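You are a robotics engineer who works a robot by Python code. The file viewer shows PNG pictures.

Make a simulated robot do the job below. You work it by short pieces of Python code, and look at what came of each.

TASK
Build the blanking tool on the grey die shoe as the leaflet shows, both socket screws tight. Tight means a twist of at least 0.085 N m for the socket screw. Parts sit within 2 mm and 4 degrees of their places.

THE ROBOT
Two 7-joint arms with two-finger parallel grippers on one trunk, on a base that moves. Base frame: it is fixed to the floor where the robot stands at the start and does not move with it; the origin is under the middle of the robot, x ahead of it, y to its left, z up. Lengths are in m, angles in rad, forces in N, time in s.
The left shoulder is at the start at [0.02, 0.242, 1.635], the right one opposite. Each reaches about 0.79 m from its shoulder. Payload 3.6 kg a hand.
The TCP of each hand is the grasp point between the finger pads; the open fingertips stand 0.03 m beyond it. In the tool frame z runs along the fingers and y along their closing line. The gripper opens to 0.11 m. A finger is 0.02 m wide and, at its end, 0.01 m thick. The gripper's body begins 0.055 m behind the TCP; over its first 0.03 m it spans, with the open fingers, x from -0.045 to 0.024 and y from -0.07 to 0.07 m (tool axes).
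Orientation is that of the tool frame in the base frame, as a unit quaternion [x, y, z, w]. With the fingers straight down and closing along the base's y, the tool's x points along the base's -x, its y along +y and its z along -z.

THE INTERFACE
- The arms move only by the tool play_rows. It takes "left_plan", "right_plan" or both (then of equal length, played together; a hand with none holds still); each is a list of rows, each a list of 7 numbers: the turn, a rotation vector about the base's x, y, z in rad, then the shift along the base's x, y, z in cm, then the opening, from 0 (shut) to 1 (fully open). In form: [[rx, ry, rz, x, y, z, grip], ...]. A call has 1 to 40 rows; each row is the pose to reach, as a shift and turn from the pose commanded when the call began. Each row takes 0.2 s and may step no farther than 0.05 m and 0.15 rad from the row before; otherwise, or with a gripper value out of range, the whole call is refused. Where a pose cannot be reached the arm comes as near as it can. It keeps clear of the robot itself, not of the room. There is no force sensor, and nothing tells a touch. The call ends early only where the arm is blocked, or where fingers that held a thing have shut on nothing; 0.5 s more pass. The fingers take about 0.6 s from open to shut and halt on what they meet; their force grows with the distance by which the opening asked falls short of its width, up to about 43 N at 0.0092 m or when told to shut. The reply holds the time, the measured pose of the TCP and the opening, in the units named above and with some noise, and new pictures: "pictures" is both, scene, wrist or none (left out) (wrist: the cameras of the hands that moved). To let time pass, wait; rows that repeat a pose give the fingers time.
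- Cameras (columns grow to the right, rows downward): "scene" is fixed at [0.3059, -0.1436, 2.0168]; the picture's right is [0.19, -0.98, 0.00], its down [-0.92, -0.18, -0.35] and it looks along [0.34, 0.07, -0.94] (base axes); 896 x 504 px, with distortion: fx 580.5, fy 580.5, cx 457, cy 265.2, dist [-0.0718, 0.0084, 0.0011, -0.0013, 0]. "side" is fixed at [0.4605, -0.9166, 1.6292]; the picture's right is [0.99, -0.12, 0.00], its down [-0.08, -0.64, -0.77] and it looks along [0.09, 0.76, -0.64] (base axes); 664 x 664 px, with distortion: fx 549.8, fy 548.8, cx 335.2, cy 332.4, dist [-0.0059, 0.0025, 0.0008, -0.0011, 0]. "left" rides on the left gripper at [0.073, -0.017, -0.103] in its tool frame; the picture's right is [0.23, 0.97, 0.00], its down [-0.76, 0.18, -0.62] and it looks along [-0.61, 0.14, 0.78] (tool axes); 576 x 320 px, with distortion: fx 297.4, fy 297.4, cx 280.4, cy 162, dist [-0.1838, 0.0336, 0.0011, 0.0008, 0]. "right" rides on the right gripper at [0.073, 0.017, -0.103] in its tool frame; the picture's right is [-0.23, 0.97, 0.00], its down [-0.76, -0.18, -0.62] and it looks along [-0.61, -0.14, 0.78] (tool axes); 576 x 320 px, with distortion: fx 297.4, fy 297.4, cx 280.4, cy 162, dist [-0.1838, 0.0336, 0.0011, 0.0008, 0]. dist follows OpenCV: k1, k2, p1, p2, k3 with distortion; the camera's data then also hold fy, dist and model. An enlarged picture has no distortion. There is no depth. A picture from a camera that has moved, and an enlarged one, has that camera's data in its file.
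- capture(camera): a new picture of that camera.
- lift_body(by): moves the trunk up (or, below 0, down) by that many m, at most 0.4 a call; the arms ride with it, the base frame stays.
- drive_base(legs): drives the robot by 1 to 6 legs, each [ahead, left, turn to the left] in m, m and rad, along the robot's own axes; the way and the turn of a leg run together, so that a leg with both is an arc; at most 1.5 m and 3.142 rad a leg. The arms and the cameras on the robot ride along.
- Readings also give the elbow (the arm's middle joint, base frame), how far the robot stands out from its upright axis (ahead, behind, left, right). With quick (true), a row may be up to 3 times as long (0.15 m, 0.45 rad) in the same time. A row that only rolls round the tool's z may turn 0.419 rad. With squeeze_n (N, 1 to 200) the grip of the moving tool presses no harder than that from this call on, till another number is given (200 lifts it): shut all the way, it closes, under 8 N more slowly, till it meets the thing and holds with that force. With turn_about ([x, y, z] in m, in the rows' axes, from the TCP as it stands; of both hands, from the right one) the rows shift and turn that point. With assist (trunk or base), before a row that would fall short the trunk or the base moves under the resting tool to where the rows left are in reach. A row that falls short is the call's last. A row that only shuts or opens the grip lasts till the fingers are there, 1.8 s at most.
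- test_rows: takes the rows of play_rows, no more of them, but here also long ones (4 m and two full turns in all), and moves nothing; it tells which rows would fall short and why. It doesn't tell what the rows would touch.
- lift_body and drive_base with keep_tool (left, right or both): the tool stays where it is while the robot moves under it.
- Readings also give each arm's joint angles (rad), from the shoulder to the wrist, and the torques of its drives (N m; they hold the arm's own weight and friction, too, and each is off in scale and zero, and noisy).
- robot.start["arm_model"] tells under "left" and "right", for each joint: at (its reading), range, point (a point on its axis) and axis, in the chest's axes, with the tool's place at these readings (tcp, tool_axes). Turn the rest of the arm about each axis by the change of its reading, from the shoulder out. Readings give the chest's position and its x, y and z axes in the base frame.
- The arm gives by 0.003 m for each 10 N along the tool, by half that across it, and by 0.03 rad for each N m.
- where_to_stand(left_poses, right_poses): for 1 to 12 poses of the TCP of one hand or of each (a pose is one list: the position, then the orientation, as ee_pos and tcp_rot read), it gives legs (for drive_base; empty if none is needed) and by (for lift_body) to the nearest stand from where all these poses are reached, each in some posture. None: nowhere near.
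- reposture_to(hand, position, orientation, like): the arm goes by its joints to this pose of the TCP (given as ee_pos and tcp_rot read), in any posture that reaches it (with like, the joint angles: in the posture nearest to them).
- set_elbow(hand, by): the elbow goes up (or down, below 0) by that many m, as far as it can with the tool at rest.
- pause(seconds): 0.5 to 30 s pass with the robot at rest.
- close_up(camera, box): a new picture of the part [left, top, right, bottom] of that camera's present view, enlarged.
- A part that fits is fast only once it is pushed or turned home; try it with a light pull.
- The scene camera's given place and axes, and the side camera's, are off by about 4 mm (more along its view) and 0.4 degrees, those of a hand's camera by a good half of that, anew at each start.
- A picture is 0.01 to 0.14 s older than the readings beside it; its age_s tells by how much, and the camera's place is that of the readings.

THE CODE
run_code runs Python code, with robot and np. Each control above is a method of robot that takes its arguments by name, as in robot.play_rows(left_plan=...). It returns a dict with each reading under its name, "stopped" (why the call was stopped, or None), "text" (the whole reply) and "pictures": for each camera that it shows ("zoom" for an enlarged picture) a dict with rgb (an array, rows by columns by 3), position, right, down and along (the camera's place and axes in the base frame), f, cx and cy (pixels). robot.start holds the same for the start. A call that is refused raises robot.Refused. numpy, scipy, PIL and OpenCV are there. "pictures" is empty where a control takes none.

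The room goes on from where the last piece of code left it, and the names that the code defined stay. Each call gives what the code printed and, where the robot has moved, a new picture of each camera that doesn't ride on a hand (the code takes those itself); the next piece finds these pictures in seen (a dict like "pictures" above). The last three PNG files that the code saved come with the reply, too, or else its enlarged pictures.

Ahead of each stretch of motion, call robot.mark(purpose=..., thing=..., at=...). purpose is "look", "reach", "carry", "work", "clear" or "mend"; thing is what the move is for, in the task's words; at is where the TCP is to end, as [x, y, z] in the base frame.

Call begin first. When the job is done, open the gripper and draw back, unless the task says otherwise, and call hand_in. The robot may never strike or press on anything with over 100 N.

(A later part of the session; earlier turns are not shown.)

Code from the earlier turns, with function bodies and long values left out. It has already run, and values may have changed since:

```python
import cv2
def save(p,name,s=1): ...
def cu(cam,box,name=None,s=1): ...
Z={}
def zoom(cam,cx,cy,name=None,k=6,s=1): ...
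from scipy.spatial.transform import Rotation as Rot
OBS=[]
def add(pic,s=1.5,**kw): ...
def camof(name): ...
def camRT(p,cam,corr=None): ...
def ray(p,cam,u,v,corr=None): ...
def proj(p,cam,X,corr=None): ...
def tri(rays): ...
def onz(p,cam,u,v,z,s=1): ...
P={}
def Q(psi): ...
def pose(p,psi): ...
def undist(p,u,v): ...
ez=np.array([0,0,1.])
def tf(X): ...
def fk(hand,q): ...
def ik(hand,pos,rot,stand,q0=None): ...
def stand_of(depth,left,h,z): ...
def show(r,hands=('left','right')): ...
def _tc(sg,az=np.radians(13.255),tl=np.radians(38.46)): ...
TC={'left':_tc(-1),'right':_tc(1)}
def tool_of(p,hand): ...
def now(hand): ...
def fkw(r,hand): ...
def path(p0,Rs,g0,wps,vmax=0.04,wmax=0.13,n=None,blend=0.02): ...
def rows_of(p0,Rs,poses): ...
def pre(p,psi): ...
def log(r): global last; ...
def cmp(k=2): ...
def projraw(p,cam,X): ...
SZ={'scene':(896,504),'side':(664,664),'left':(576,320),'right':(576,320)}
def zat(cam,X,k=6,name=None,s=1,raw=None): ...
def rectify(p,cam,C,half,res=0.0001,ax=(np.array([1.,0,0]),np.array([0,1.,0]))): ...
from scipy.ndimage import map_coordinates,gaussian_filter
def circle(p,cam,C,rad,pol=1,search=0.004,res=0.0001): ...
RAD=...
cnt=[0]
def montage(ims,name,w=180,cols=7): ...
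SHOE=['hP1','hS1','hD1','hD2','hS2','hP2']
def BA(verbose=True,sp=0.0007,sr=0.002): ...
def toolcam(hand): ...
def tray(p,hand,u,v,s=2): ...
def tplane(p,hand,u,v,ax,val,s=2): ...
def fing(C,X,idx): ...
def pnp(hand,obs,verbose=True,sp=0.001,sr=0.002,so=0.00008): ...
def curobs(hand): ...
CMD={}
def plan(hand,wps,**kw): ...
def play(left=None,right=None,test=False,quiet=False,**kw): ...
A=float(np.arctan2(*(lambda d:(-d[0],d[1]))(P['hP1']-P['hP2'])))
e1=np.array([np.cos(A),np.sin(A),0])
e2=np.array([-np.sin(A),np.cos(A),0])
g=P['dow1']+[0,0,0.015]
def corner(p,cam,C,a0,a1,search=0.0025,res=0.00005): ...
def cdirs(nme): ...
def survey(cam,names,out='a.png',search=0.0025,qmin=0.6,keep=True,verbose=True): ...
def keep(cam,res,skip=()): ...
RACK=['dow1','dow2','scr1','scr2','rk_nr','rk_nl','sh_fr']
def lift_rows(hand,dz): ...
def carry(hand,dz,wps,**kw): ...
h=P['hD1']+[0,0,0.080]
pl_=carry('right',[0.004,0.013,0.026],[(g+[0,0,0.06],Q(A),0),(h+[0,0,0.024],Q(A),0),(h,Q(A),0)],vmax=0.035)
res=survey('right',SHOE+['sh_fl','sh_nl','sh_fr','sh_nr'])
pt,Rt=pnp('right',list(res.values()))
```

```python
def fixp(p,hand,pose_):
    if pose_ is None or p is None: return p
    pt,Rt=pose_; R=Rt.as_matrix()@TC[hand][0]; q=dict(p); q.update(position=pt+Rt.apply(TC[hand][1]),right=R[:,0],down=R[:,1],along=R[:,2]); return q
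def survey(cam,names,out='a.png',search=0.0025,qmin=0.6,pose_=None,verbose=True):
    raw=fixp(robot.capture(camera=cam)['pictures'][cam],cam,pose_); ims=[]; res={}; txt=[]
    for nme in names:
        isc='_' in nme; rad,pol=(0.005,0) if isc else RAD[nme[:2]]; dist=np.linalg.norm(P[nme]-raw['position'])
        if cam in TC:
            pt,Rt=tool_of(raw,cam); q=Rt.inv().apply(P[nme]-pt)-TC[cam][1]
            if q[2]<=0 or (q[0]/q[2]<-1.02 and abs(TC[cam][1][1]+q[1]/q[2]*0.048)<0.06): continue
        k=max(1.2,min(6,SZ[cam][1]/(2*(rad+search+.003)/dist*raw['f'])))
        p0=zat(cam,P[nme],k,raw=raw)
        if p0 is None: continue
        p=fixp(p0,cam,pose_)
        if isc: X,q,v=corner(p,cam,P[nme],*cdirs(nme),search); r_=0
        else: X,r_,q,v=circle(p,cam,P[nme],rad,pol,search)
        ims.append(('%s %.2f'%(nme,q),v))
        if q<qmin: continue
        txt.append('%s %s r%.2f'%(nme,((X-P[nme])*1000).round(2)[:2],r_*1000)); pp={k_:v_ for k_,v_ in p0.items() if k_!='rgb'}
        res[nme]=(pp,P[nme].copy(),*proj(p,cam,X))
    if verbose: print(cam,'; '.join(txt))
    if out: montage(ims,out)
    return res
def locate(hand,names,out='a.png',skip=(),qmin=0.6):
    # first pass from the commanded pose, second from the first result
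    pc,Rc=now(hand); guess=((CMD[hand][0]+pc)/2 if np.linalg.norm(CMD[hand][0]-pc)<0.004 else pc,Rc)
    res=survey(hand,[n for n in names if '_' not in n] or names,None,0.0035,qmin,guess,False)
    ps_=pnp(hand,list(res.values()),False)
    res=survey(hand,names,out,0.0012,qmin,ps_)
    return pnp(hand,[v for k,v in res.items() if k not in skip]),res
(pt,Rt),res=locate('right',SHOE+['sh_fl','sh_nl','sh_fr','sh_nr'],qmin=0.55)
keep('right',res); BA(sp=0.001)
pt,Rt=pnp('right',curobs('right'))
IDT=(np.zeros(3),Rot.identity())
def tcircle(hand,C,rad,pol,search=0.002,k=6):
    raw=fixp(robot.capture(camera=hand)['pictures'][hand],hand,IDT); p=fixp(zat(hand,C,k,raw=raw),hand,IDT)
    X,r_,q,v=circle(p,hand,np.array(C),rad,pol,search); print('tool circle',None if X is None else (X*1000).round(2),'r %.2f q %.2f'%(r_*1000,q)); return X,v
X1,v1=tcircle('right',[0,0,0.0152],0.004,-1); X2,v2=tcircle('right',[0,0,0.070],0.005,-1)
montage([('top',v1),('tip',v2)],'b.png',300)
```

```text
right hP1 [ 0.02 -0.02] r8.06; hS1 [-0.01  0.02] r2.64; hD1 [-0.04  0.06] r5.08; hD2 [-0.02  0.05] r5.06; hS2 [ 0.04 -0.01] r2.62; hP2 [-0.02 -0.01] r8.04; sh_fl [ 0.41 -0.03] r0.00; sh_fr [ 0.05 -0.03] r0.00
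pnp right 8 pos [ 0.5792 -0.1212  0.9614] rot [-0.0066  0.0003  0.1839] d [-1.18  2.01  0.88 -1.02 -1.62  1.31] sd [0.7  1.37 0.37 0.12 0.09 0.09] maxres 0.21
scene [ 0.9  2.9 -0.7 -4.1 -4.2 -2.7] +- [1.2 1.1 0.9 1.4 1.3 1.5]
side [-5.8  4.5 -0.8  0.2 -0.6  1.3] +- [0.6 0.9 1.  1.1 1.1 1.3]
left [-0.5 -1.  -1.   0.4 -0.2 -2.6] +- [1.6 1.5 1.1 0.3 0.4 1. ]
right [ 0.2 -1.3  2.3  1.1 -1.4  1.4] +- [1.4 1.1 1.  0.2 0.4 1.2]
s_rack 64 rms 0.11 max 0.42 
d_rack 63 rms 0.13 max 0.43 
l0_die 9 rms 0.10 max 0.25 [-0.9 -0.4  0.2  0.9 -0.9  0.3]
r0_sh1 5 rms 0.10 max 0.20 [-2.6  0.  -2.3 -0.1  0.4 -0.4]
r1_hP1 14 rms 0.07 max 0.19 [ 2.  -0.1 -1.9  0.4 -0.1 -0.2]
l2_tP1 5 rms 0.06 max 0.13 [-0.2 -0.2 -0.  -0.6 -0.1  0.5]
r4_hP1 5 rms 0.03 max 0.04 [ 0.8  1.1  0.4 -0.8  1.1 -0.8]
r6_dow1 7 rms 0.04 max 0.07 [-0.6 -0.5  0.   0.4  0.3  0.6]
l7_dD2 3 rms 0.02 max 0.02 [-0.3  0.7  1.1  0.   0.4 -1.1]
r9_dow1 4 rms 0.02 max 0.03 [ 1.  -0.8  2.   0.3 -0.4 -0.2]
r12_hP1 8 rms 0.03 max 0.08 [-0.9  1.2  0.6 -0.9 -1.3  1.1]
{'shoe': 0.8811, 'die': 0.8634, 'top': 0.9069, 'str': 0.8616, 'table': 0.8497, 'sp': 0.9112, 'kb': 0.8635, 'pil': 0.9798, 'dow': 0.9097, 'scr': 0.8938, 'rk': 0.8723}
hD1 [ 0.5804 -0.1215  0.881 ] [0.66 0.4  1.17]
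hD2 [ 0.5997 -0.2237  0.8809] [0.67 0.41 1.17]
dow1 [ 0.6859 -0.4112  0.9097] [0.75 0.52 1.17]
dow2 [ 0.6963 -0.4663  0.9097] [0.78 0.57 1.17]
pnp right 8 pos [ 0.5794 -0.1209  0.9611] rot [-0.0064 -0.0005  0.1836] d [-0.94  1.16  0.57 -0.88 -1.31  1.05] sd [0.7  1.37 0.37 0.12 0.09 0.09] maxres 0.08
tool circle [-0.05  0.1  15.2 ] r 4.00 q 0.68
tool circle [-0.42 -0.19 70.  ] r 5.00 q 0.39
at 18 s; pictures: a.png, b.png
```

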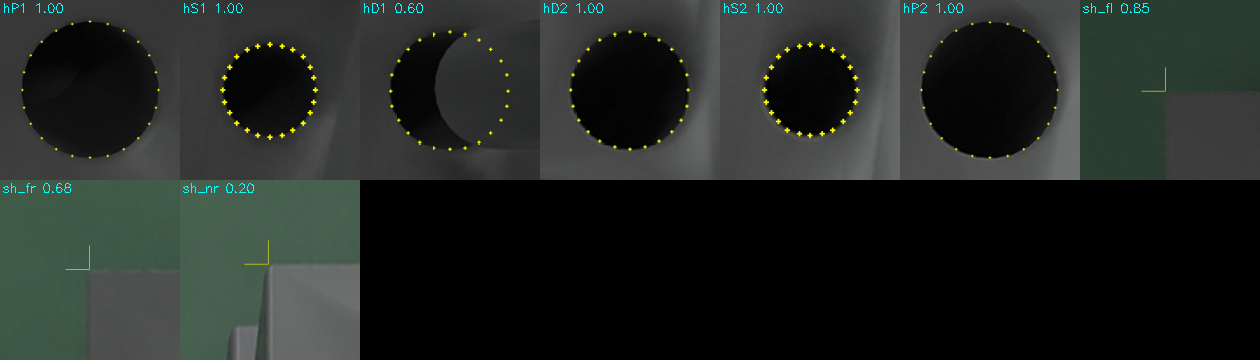

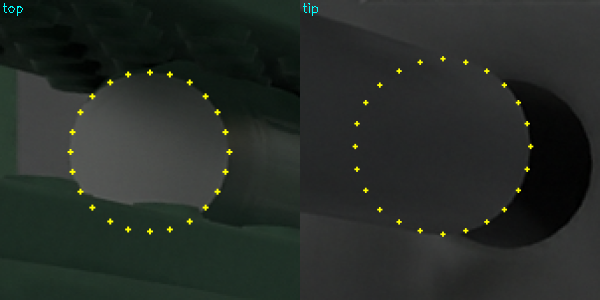

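```python
CMD['right'][:2]=pt,Rt
tip=np.array([0.0001,-0.0001,0.0713])
def tipat(X,R,tip,g_=0): return (np.asarray(X)-R.apply(tip),R,g_)
Ri=Rot.from_rotvec([-0.002,0,0])*Q(A)
tau0=np.array(last['right_joint torques'])
def wrench(r,hand,tau0):
    q=np.array(r[hand+'_joint angles']); C=np.array(r['chest axes']).T; p0=fk(hand,q)[0]
    J=np.array([C@(fk(hand,q+1e-5*np.eye(7)[i])[0]-p0)/1e-5 for i in range(7)])
    return np.linalg.lstsq(J,np.array(r[hand+'_joint torques'])-tau0,rcond=None)[0].round(1)
r=play(right=[tipat(P['hD1']+[0,0,d/1000],Ri,tip) for d in(6,3,1,-0.5,-2,-4,-8)])
print('F',wrench(r,'right',tau0),'cmd',CMD['right'][0])
SH2=SHOE+['sh_fl','sh_fr']
(pt,Rt),res=locate('right',['hP1','hS1','hD2','hS2','hP2','sh_fl']); X1,v1=tcircle('right',[0,0,0.0152],0.004,-1)
zoom('right',280,100,'b.png',k=3.2,s=2);
```

```text
!! None ["right joints allow a turn about the tool's z of: [1.047, -4.887]"]
t 20.1 stopped: None
right [0.5802, -0.1213, 0.9451] [-0.091, 0.996, -0.002, -0.002] open 0.0081 
   q [1.14, 0.058, -1.635, 1.651, 1.665, -1.855, 1.881] tau [16.69, -2.77, 8.1, 1.33, -0.31, -0.03, 0.0] elb [0.5238, -0.4041, 1.1628]
chest [0.2694, -0.132, 1.3116]
F [0.8 0.6 0.1] cmd [ 0.5805 -0.1212  0.9443]
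right hP1 [0.02 0.01] r8.06; hS1 [-0.01 -0.04] r2.64; hD2 [0.01 0.01] r5.07; hS2 [-0.03  0.02] r2.62; hP2 [-0.   -0.03] r8.04; sh_fl [ 0.21 -0.06] r0.00
pnp right 6 pos [ 0.5806 -0.121   0.9453] rot [-0.0066  0.001   0.1847] d [ 1.16  0.97 -0.67 -0.08  0.51  0.16] sd [0.83 1.84 0.51 0.12 0.1  0.1 ] maxres 0.08
tool circle [-0.05  0.1  15.2 ] r 4.01 q 0.67
at 20 s; pictures: scene, side, a.png, b.png
```

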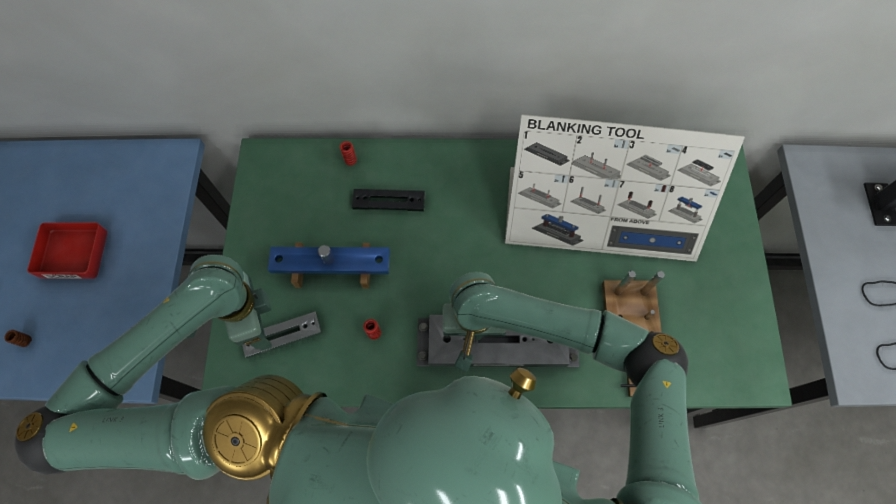

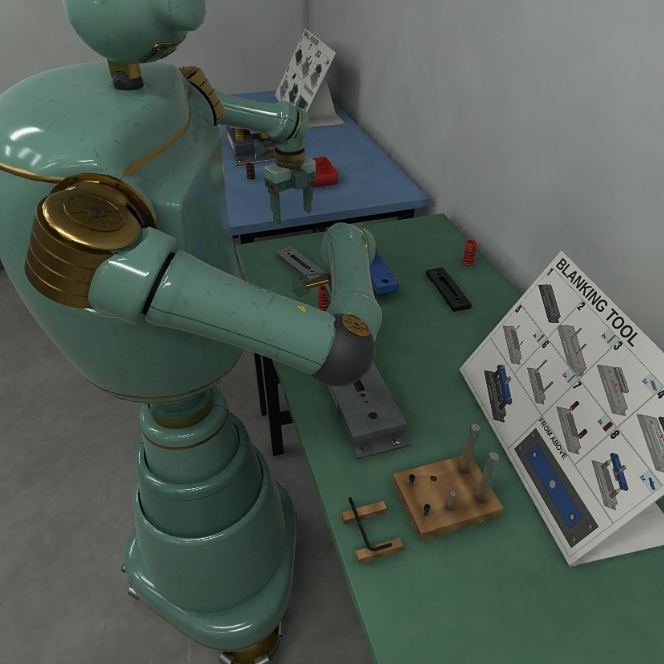

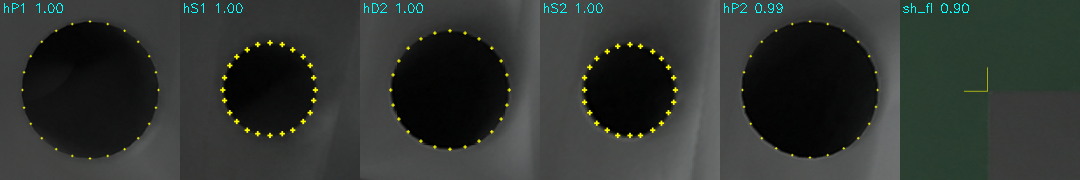

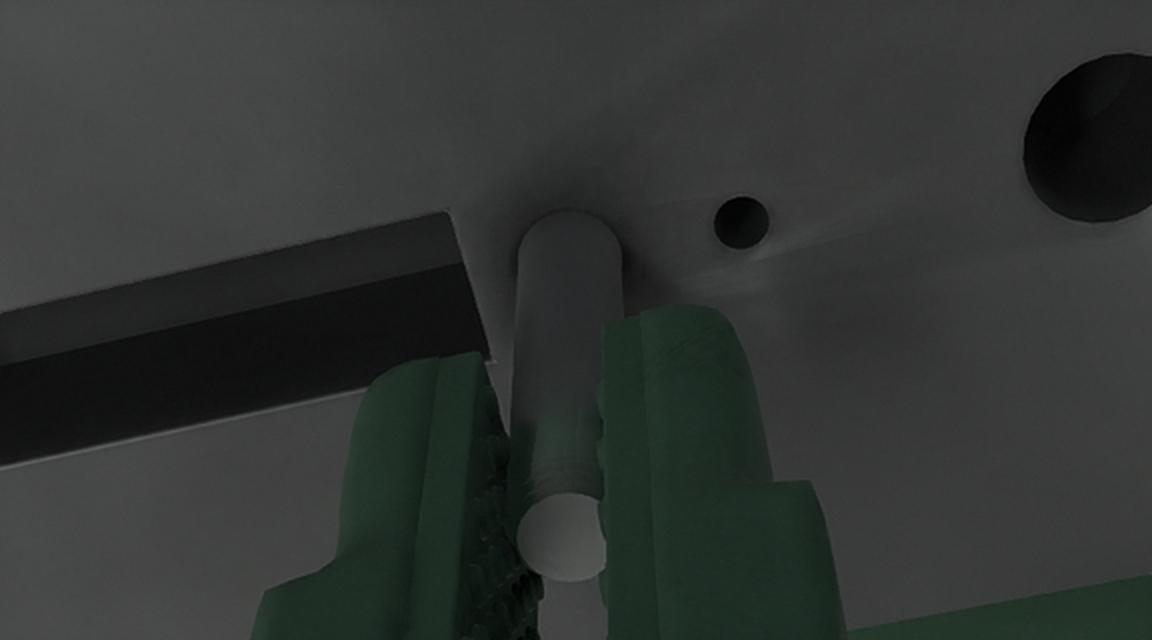

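```python
robot.mark(purpose='work',thing='first dowel pin',at=tipat(P['hD1']+[0,0,-0.030],Ri,tip)[0].tolist())
r=play(right=[tipat(P['hD1']+[0,0,d/1000],Ri,tip) for d in(-12,-17,-22,-26,-29,-32,-34)])
print('F',wrench(r,'right',tau0),'cmd',CMD['right'][0])
(pt,Rt),res=locate('right',['hP1','hS1','hD2','hS2','hP2','sh_fl'],None); X1,v1=tcircle('right',[0,0,0.0152],0.004,-1)
zoom('right',280,100,'b.png',k=3.2,s=2);
```

```text
!! None ["right joints allow a turn about the tool's z of: [1.047, -4.712]"]
t 21.7 stopped: None
right [0.5797, -0.1215, 0.9264] [-0.091, 0.996, 0.0, -0.001] open 0.0081 
   q [1.1, 0.056, -1.642, 1.609, 1.607, -1.813, 1.833] tau [8.93, -2.24, 2.99, -0.87, -0.52, 0.42, -0.05] elb [0.5203, -0.4013, 1.1494]
chest [0.2691, -0.1331, 1.3122]
F [  0.8   7.2 -24. ] cmd [ 0.5805 -0.1212  0.9183]
right hP1 [0.03 0.01] r8.07; hS1 [ 0.02 -0.02] r2.64; hD2 [ 0.01 -0.03] r5.06; hS2 [ 0.04 -0.  ] r2.62; hP2 [ 0.01 -0.02] r8.03; sh_fl [0.37 0.1 ] r0.00
pnp right 6 pos [ 0.5806 -0.1213  0.926 ] rot [0.0009 0.0014 0.1842] d [-1.15  1.78 -0.67 -1.77 -0.04  0.38] sd [0.76 1.82 0.52 0.09 0.08 0.09] maxres 0.12
tool circle [-0.04  0.09 15.2 ] r 4.00 q 0.71
at 22 s; pictures: scene, side, b.png
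```

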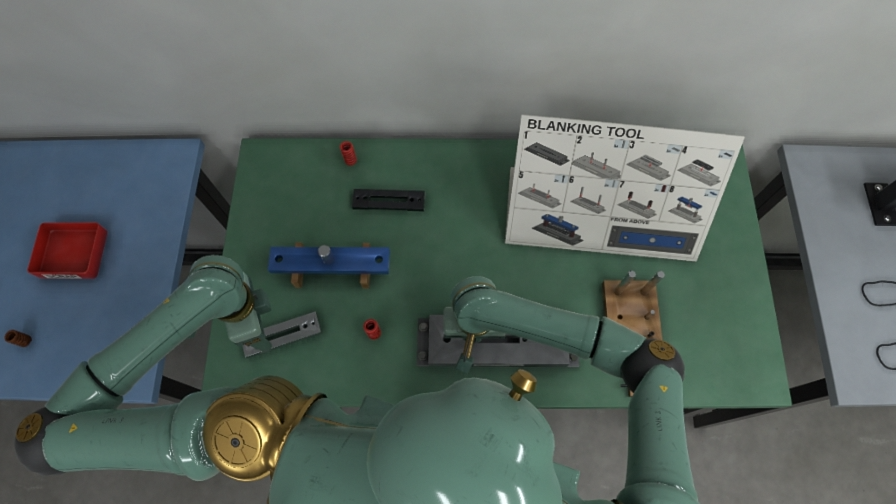

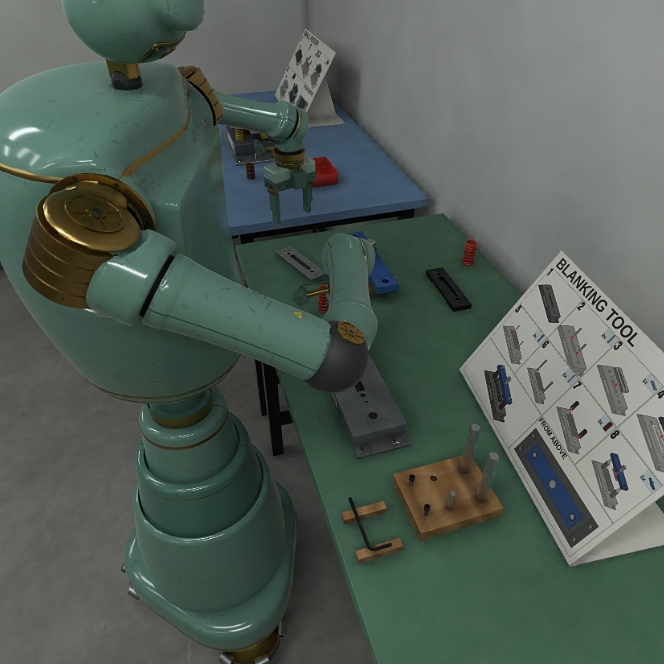

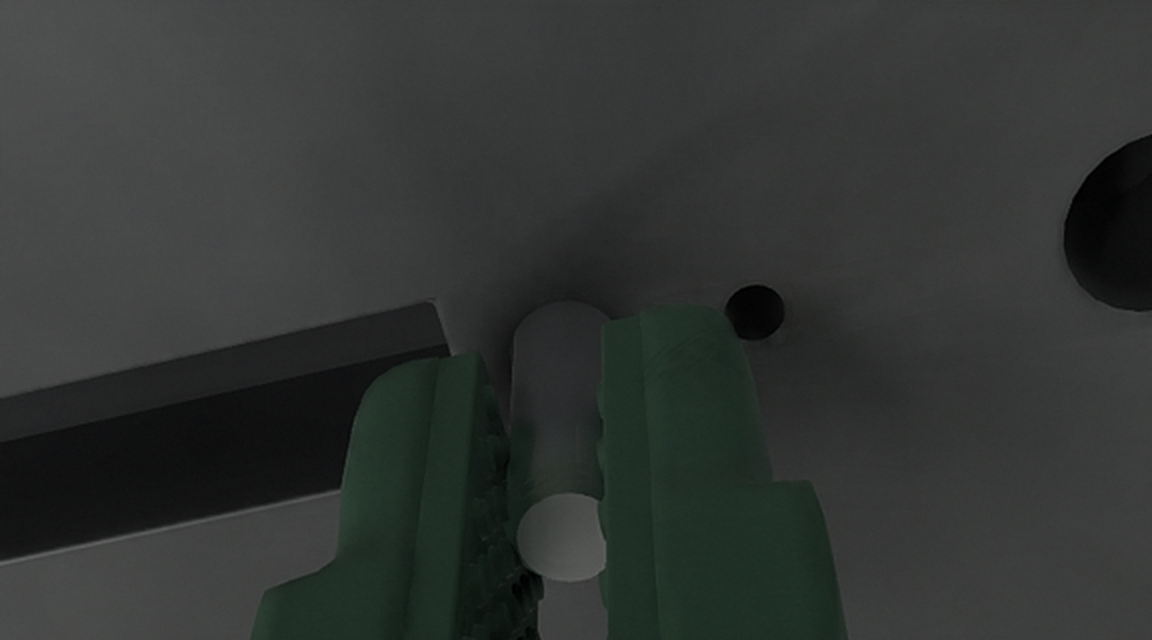

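```python
c=CMD['right'][0].copy()
r=play(right=[(np.r_[c[:2],z],Ri,0) for z in(0.923,0.9265,0.928)])
print('F',wrench(r,'right',tau0),'cmd',CMD['right'][0])
(pt,Rt),res=locate('right',['hP1','hS1','hD2','hS2','hP2'],None); X1,v1=tcircle('right',[0,0,0.0152],0.004,-1)
p=cu('scene',[545,218,580,238],'a.png')
p=cu('scene',[680,160,722,184],'b.png')
```

```text
!! None ["right joints allow a turn about the tool's z of: [1.047, -4.712]"]
t 22.7 stopped: None
right [0.581, -0.1211, 0.9292] [-0.092, 0.996, 0.0, -0.002] open 0.0081 
   q [1.107, 0.059, -1.642, 1.621, 1.616, -1.817, 1.841] tau [16.9, -2.62, 8.53, 1.47, -0.23, 0.05, -0.05] elb [0.5229, -0.404, 1.1545]
chest [0.2699, -0.1322, 1.311]
F [0.6 0.1 1.4] cmd [ 0.5805 -0.1212  0.928 ]
right hP1 [0.02 0.  ] r8.07; hS1 [-0.02 -0.01] r2.64; hD2 [ 0.01 -0.  ] r5.06; hS2 [-0.01  0.  ] r2.62; hP2 [-0.02 -0.  ] r8.03
pnp right 5 pos [ 0.5807 -0.1214  0.928 ] rot [0.0015 0.0017 0.1842] d [ 0.5   0.09  0.52 -0.08  0.41 -0.96] sd [1.27 1.97 0.69 0.12 0.1  0.15] maxres 0.02
tool circle [-0.05  0.1  15.2 ] r 4.01 q 0.67
at 23 s; pictures: scene, side, a.png, b.png
```

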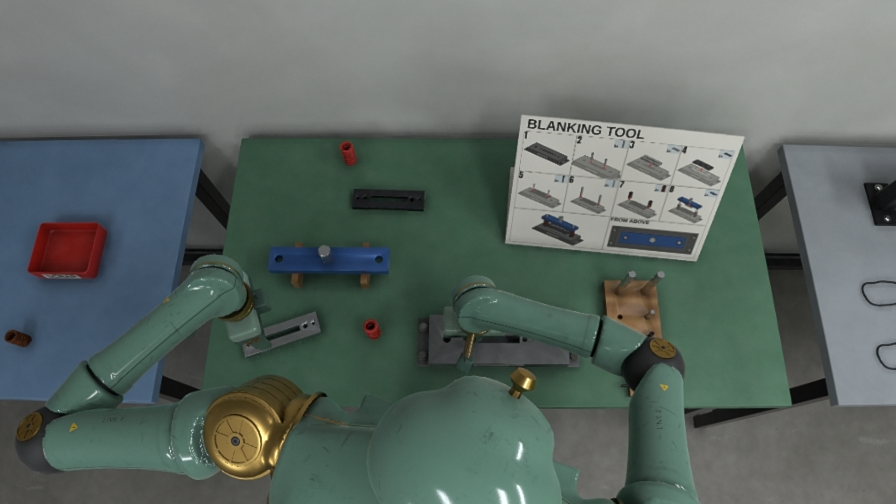

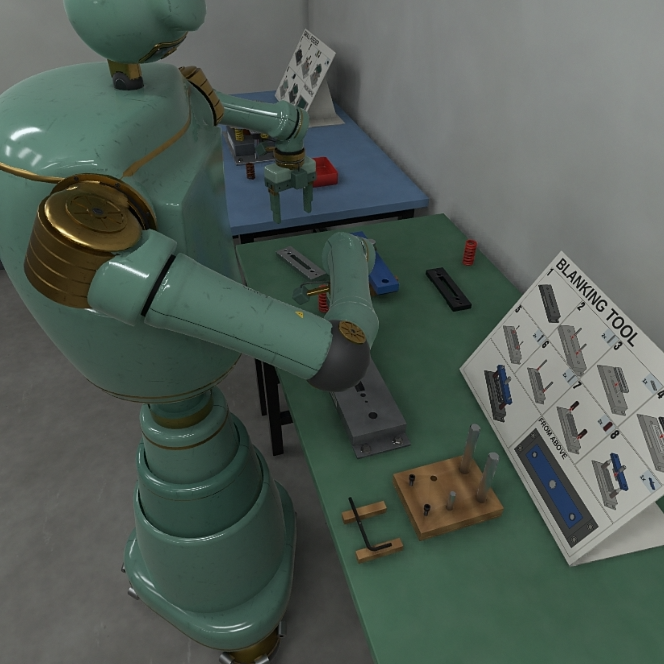

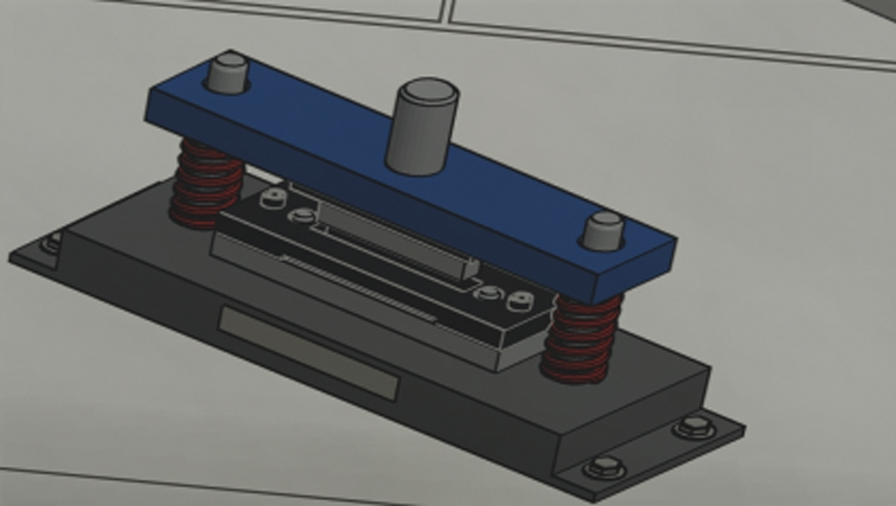

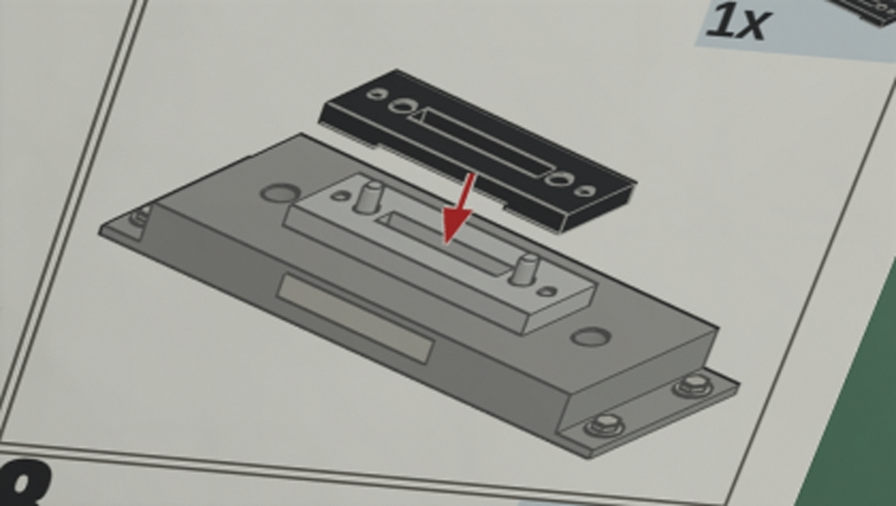

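```python
r=play(right=[(np.r_[c[:2],z],Ri,0) for z in(0.925,0.920,0.916,0.9135)])
print('F',wrench(r,'right',tau0),'cmd',CMD['right'][0])
(pt,Rt),res=locate('right',['hP1','hS1','hD2','hS2','hP2'],None); X1,v1=tcircle('right',[0,0,0.0152],0.004,-1)
```

```text
!! None ["right joints allow a turn about the tool's z of: [1.222, -4.712]"]
t 23.9 stopped: None
right [0.5824, -0.1202, 0.9226] [-0.092, 0.996, 0.0, 0.001] open 0.0082 
   q [1.094, 0.054, -1.644, 1.604, 1.599, -1.806, 1.827] tau [7.03, -2.05, 1.79, -1.34, -0.45, 0.58, -0.07] elb [0.522, -0.4, 1.1538]
chest [0.2679, -0.1331, 1.3115]
F [  0.3   8.6 -29.4] cmd [ 0.5805 -0.1212  0.9135]
right hP1 [0.02 0.04] r8.06; hS1 [ 0.02 -0.01] r2.64; hD2 [ 0.03 -0.01] r5.06; hS2 [ 0.04 -0.02] r2.61; hP2 [-0.01 -0.  ] r8.02
pnp right 5 pos [ 0.5811 -0.1212  0.9237] rot [ 0.0001 -0.0019  0.1839] d [-0.23  0.17 -0.15 -1.25  0.01 -0.01] sd [1.25 1.97 0.7  0.11 0.1  0.15] maxres 0.02
tool circle [-1.17 -0.26 15.2 ] r 4.05 q 0.67
at 24 s; pictures: scene, side, 283_zoom.png, 284_zoom.png, 286_zoom.png
```

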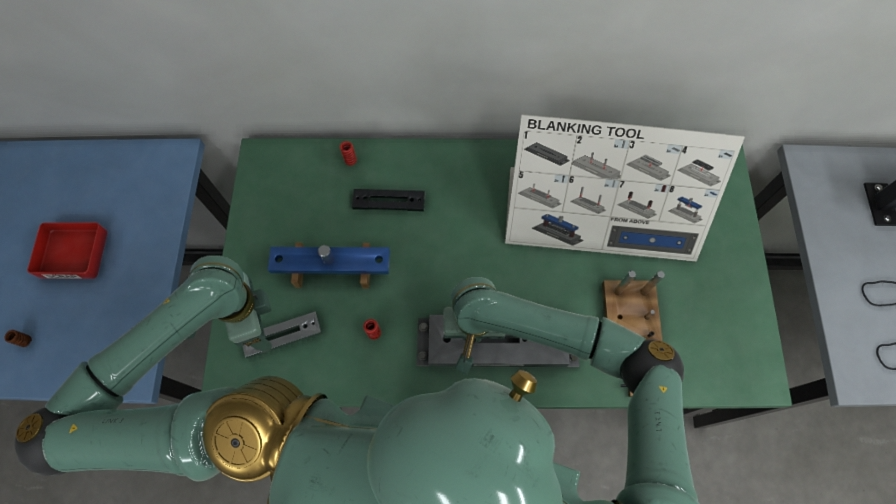

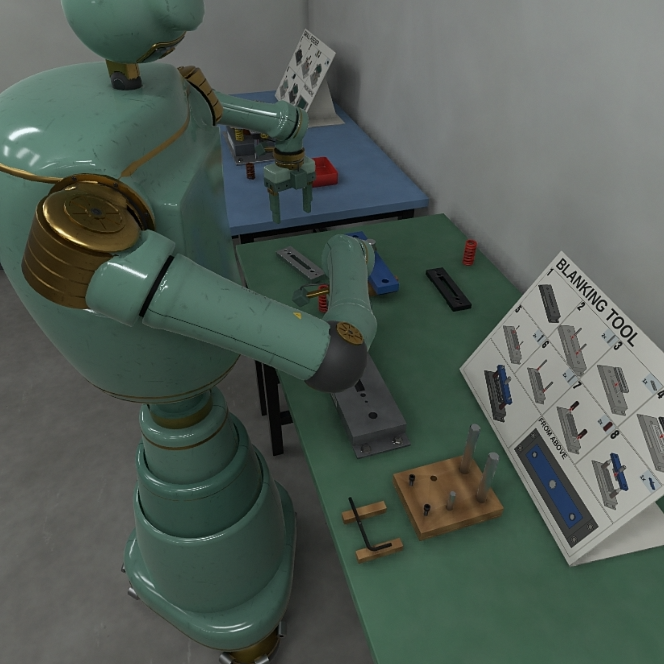

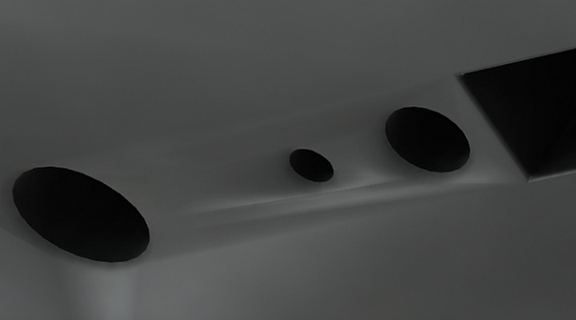

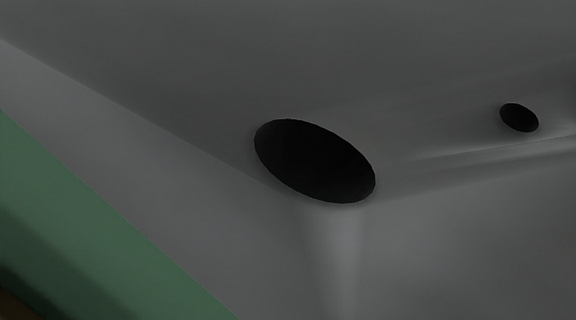

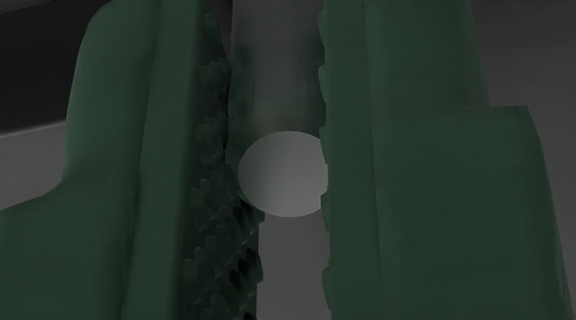

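```python
r=play(right=[(np.r_[c[:2],z],Ri,0) for z in(0.919,0.9235,0.925)])
print('F',wrench(r,'right',tau0),'cmd',CMD['right'][0])
(pt,Rt),res=locate('right',['hP1','hS1','hD2','hS2','hP2']); X1,v1=tcircle('right',[0,0,0.013],0.004,-1)
```

```text
!! None ["right joints allow a turn about the tool's z of: [1.047, -4.712]"]
t 24.7 stopped: None
right [0.5819, -0.1217, 0.9258] [-0.091, 0.996, 0.001, -0.001] open 0.0081 
   q [1.101, 0.058, -1.644, 1.613, 1.609, -1.81, 1.833] tau [16.58, -3.12, 7.89, 2.01, -0.25, 0.01, 0.0] elb [0.5193, -0.4052, 1.1507]
chest [0.2692, -0.1315, 1.3117]
F [-0.9  0.2  1.5] cmd [ 0.5805 -0.1212  0.925 ]
right hP1 [-0.01  0.04] r8.06; hS1 [ 0.01 -0.01] r2.63; hD2 [ 0.03 -0.02] r5.06; hS2 [-0.    0.02] r2.62; hP2 [-0.01 -0.01] r8.02
pnp right 5 pos [ 0.5813 -0.1213  0.9244] rot [0.0016 0.0026 0.1833] d [ 0.06  0.37 -0.52 -1.85 -1.2  -1.32] sd [1.25 1.97 0.69 0.11 0.1  0.15] maxres 0.03
tool circle [ 0.04  0.03 13.  ] r 3.99 q 0.67
at 25 s; pictures: scene, side, a.png
```

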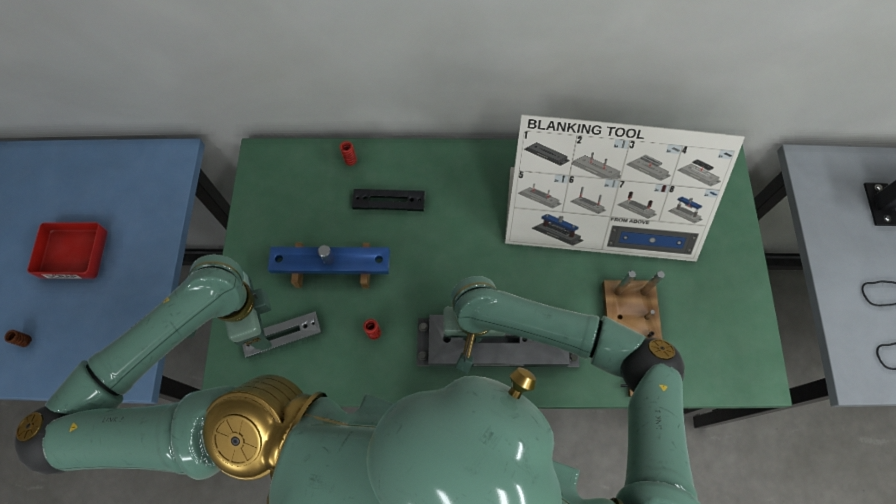

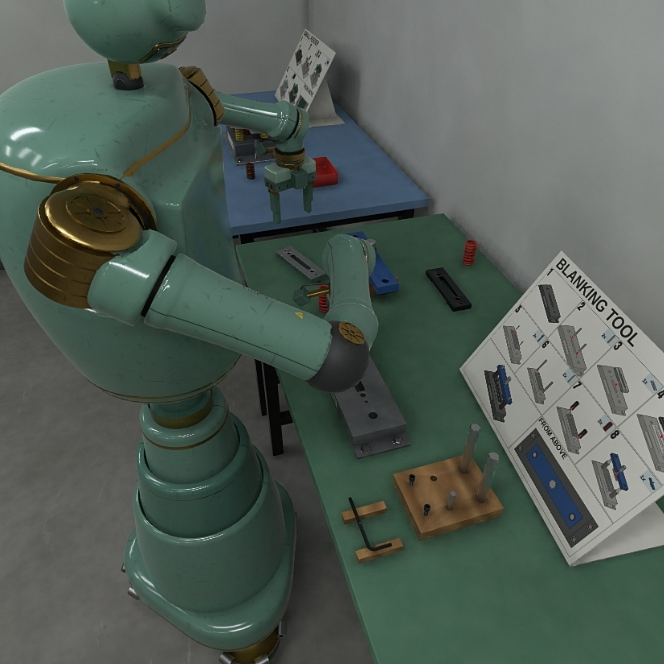

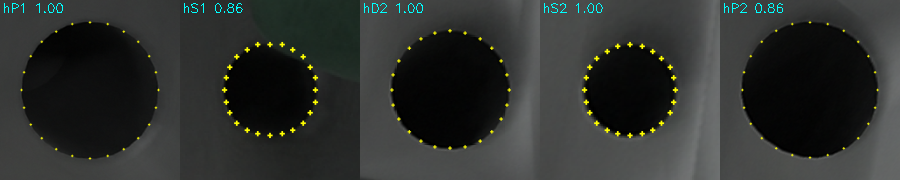

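```python
robot.mark(purpose='clear',thing='first dowel pin',at=[float(c[0]),float(c[1]),0.95])
r=play(right=[(np.r_[c[:2],0.9235],Ri,0),(np.r_[c[:2],0.9235],Ri,0.028),(np.r_[c[:2],0.933],Ri,0.028),(np.r_[c[:2],0.952],Ri,0.028)],quiet=True)
P['dowA']=P['hD1']+[0,0,0.0298]
(pt,Rt),res=locate('right',['hP1','hS1','hD2','hS2','hP2','sh_fl','dowA'],skip=('dowA',)); keep('right',res,skip=('dowA',))
g=P['dow2']+[0,0,0.015]
robot.mark(purpose='reach',thing='second dowel pin',at=g.tolist())
r=play(right=plan('right',[(np.r_[c[:2],0.978],Q(A),0.028),(g+[0,0,0.055],Q(A),0.028),(g,Q(A),0.028)],vmax=0.035))
P['rk_fr']=P['rk_nr']+P['rk_fl']-P['rk_nl']
(pt,Rt),res=locate('right',['dow2','scr1','scr2','rk_nr','rk_nl','rk_fr','sh_fr'],'b.png',skip=('scr1','scr2'),qmin=0.5); print('dowel in tool',Rt.inv().apply(P['dow2']-pt)*1000, Rt.inv().apply(-ez))
save(robot.capture(camera='right')['pictures']['right'],'c.png',2)
```

```text
!! None ["right joints allow a turn about the tool's z of: [1.047, -4.887]"]
right hP1 [0.03 0.01] r8.06; hS1 [ 0.   -0.02] r2.64; hD2 [0.01 0.04] r5.07; hS2 [-0.01  0.06] r2.62; hP2 [-0.01 -0.01] r8.04; sh_fl [ 0.19 -0.1 ] r0.00; dowA [0.07 0.02] r4.01
pnp right 6 pos [ 0.5809 -0.121   0.9521] rot [0.0023 0.0022 0.1837] d [ 0.72  1.18  0.2  -1.19 -0.99 -1.41] sd [0.86 1.84 0.5  0.13 0.11 0.1 ] maxres 0.07
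!! None ["right joints allow a turn about the tool's z of: [2.094, -3.84]"]
t 29.7 stopped: None
right [0.6954, -0.4659, 0.9255] [-0.091, 0.996, 0.002, -0.001] open 0.0287 
   q [1.087, 0.724, -1.354, 1.424, 1.686, -1.634, 0.857] tau [19.39, 1.97, 7.7, 0.95, -0.17, 0.09, 0.06] elb [0.4469, -0.587, 1.1842]
chest [0.2692, -0.1317, 1.3113]
right dow2 [0.1  0.03] r4.02; scr1 [-0.04 -0.08] r4.91; scr2 [-0.05  0.04] r4.91; rk_fr [-0.06 -0.2 ] r0.00; sh_fr [0.29 0.05] r0.00
pnp right 3 pos [ 0.6965 -0.4664  0.925 ] rot [0.0028 0.0021 0.1851] d [ 1.63 -0.64 -0.65  1.17  0.44 -0.72] sd [1.08 1.12 0.68 0.11 0.08 0.14] maxres 0.04
dowel in tool [ 0.1704  0.1272 15.2829] [-0.0018 -0.003   1.    ]
at 30 s; pictures: scene, side, a.png, b.png, c.png
```

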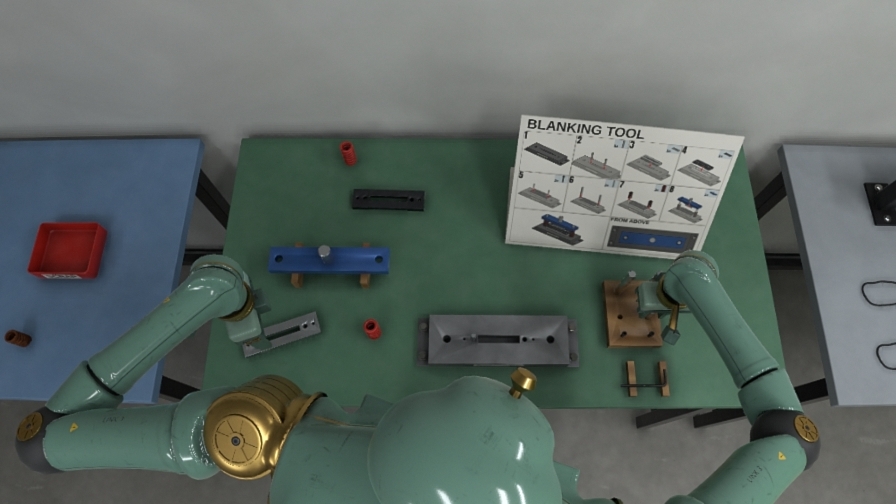

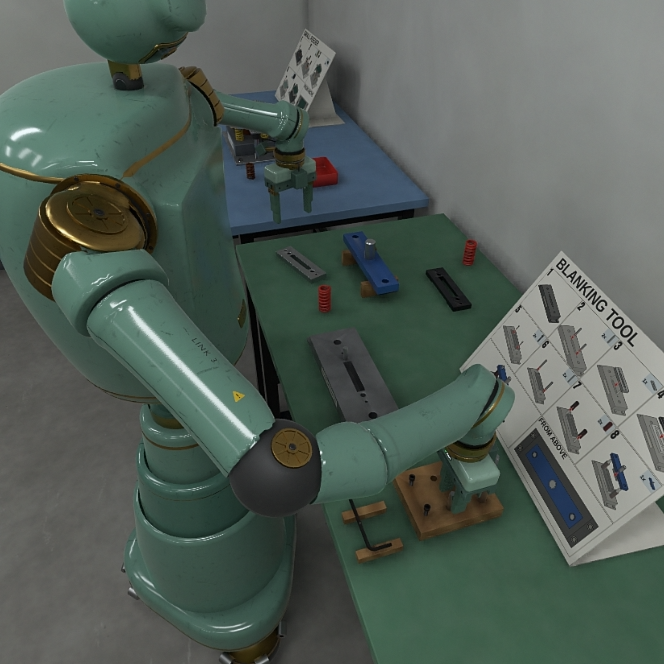

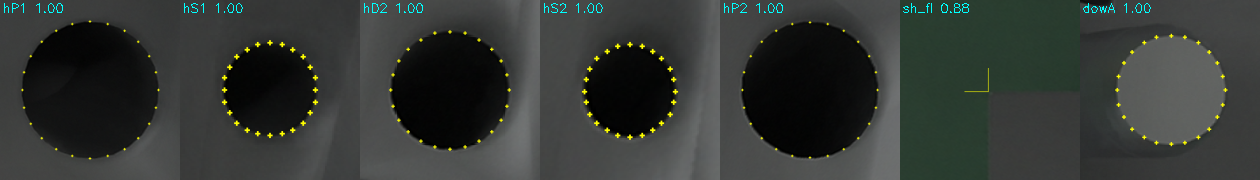

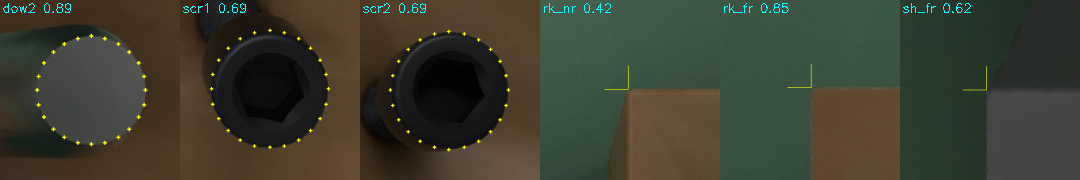

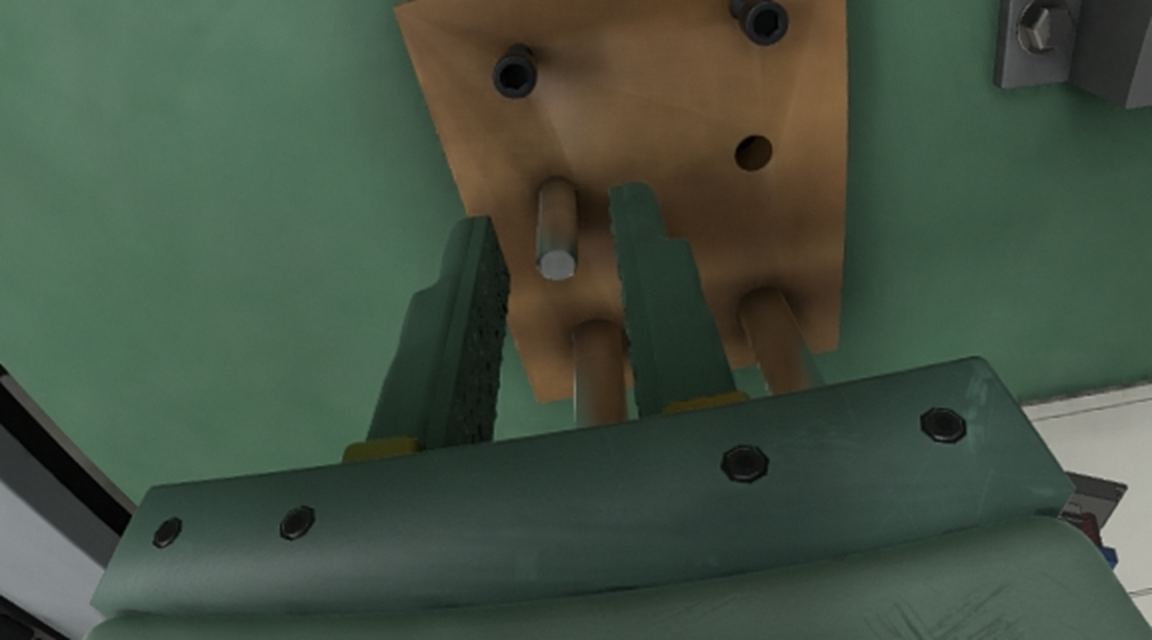

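```python
r=play(right=[(g,Q(A),0.0)],quiet=True)
h=P['hD2']+[0,0,0.076]
robot.mark(purpose='carry',thing='second dowel pin',at=(P['hD2']+[0,0,0.045]).tolist())
r=play(right=carry('right',[0.004,0.013,0.026],[(g+[0,0,0.06],Q(A),0),(h+[0,0,0.026],Q(A),0),(h,Q(A),0)],vmax=0.035))
(pt,Rt),res=locate('right',['hP1','hS1','hD2','hS2','hP2','sh_fl','sh_fr','dowA']); print(h)
X1,v1=tcircle('right',[0,0,0.0153],0.004,-1); X2,v2=tcircle('right',[0,0,0.0689],0.005,-1,0.001)
montage([('top',v1),('tip',v2)],'b.png',300)
```

```text
!! None ["right joints allow a turn about the tool's z of: [2.094, -3.84]"]
!! None ["right joints allow a turn about the tool's z of: [1.222, -4.712]"]
t 33.5 stopped: None
right [0.601, -0.2241, 0.9575] [-0.091, 0.996, 0.002, -0.001] open 0.0082 
   q [1.168, 0.368, -1.578, 1.834, 1.693, -1.838, 1.733] tau [16.97, -0.82, 8.08, 1.35, -0.13, -0.02, -0.04] elb [0.5068, -0.4977, 1.1748]
chest [0.2702, -0.1323, 1.3106]
right hP1 [-0.01  0.01] r8.06; hS1 [ 0.   -0.07] r2.64; hS2 [-0.02  0.  ] r2.64; hP2 [-0.04  0.02] r8.06; sh_fl [0.17 0.39] r0.00; sh_fr [0.27 0.19] r0.00; dowA [0.   0.04] r4.02
pnp right 7 pos [ 0.6006 -0.2245  0.957 ] rot [0.0007 0.0043 0.1821] d [-1.22  2.67 -0.35 -0.84 -0.02  0.17] sd [0.6  1.21 0.36 0.1  0.08 0.07] maxres 0.14
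[ 0.5997 -0.2237  0.9569]
tool circle [ 0.66  0.09 15.3 ] r 4.00 q 0.61
tool circle [ 0.53  0.34 68.9 ] r 4.99 q 0.40
at 33 s; pictures: scene, side, a.png, b.png
```

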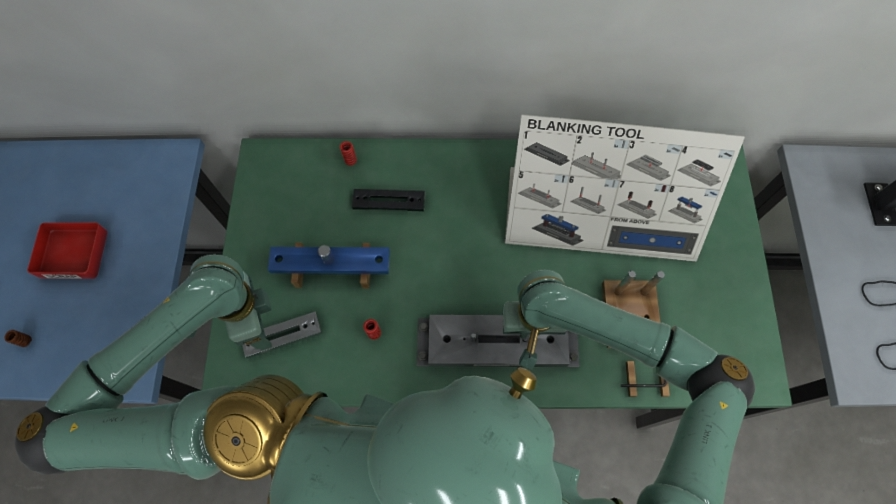

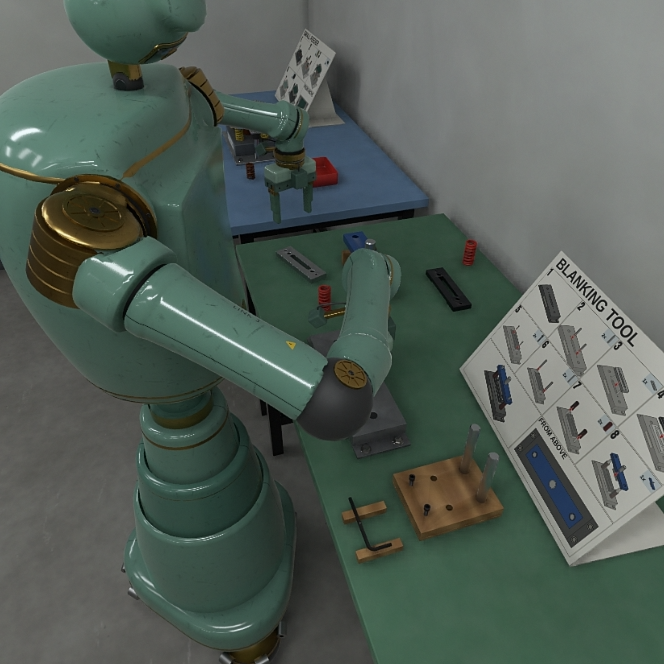

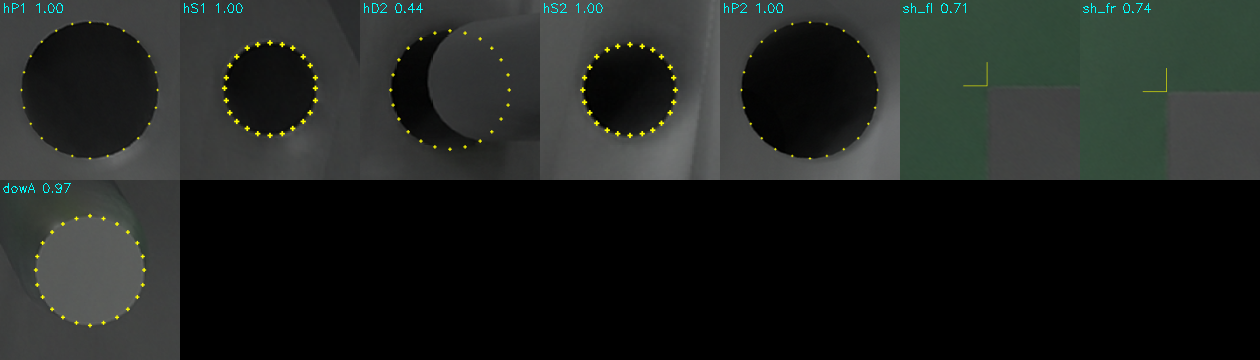

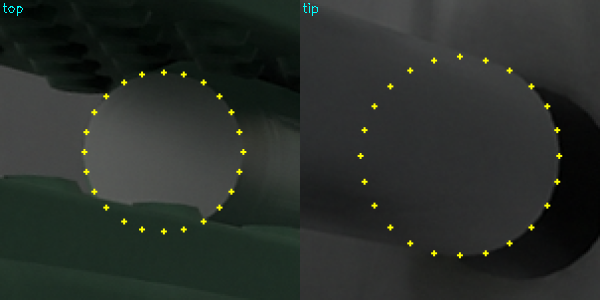

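```python
keep('right',res,skip=('dowA',))
def play(left=None,right=None,test=False,quiet=False,**kw):
    D={h:list(p) for h,p in(('left',left),('right',right)) if p is not None}; n=max(len(p) for p in D.values())
    for p in D.values(): p+=[p[-1]]*(n-len(p))
    args={h+'_plan':rows_of(CMD[h][0],CMD[h][1],p) for h,p in D.items()}
    if test: t=robot.test_rows(**args)['text']; print(t); return t=='every row is in reach'
    r=robot.play_rows(**args,**kw)
    for h,p in D.items(): CMD[h]=[np.array(p[-1][0]),p[-1][1],p[-1][2]]
    log(r)
    extra=[l for l in r['text'].split('\n') if not any(l.startswith(k) for k in('time','left_','right_','trunk travel','robot x','stands out','chest')) and 'joints allow a turn' not in l]
    if not quiet or extra or r['stopped']: show(r,D.keys()); print('chest',r['chest position'])
    if extra or r['stopped']: print('!!',r['stopped'],extra)
    if r['stopped'] or any('reach' in l or 'block' in l for l in extra): raise RuntimeError('move ended short')
    return r
CMD['right'][:2]=pt,Rt
tip=np.array([0.0003,0.0003,0.0714]); Ri=Rot.from_rotvec([-0.001,0.002,0])*Q(0.1821)
tau0=np.array(last['right_joint torques'])
r=play(right=[tipat(P['hD2']+[0,0,d/1000],Ri,tip) for d in(2,0,-2,-4,-8)],quiet=True)
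F=wrench(r,'right',tau0); print('F',F)
if F[2]>-8:
    robot.mark(purpose='work',thing='second dowel pin',at=tipat(P['hD2']+[0,0,-0.0263],Ri,tip)[0].tolist())
    r=play(right=[tipat(P['hD2']+[0,0,d/1000],Ri,tip) for d in(-13,-19,-24,-28,-31,-34)])
    print('F',wrench(r,'right',tau0),'cmd',CMD['right'][0])
(pt,Rt),res=locate('right',['hP1','hS1','hS2','hP2','sh_fr','dowA']); X1,v1=tcircle('right',[0,0,0.0153],0.004,-1); print('top',pt+Rt.apply(X1)-P['hD2'])
```

```text
F [-1.6  0.4 -0.8]
t 36.4 stopped: None
right [0.6001, -0.2231, 0.9269] [-0.092, 0.996, 0.0, 0.0] open 0.0082 
   q [1.089, 0.351, -1.573, 1.77, 1.599, -1.801, 1.674] tau [7.59, -0.63, 1.74, -0.54, -0.27, 0.46, -0.03] elb [0.4984, -0.4918, 1.153]
chest [0.2687, -0.1315, 1.3104]
F [ -1.8   4.7 -24.9] cmd [ 0.6002 -0.2239  0.9183]
right hP1 [-0.01 -0.  ] r8.06; hS1 [-0.01 -0.07] r2.64; hP2 [0.01 0.02] r8.08; sh_fr [0.45 0.1 ] r0.00; dowA [-0.    0.07] r4.02
pnp right 5 pos [ 0.6001 -0.2235  0.9264] rot [0.0006 0.0009 0.1832] d [ 2.15  2.19 -0.32 -0.58  0.68 -0.01] sd [1.03 1.49 0.54 0.08 0.1  0.07] maxres 0.15
tool circle [ 0.63  0.12 15.3 ] r 4.00 q 0.62
top [-0.0003  0.0003  0.0302]
at 36 s; pictures: scene, side, a.png
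```

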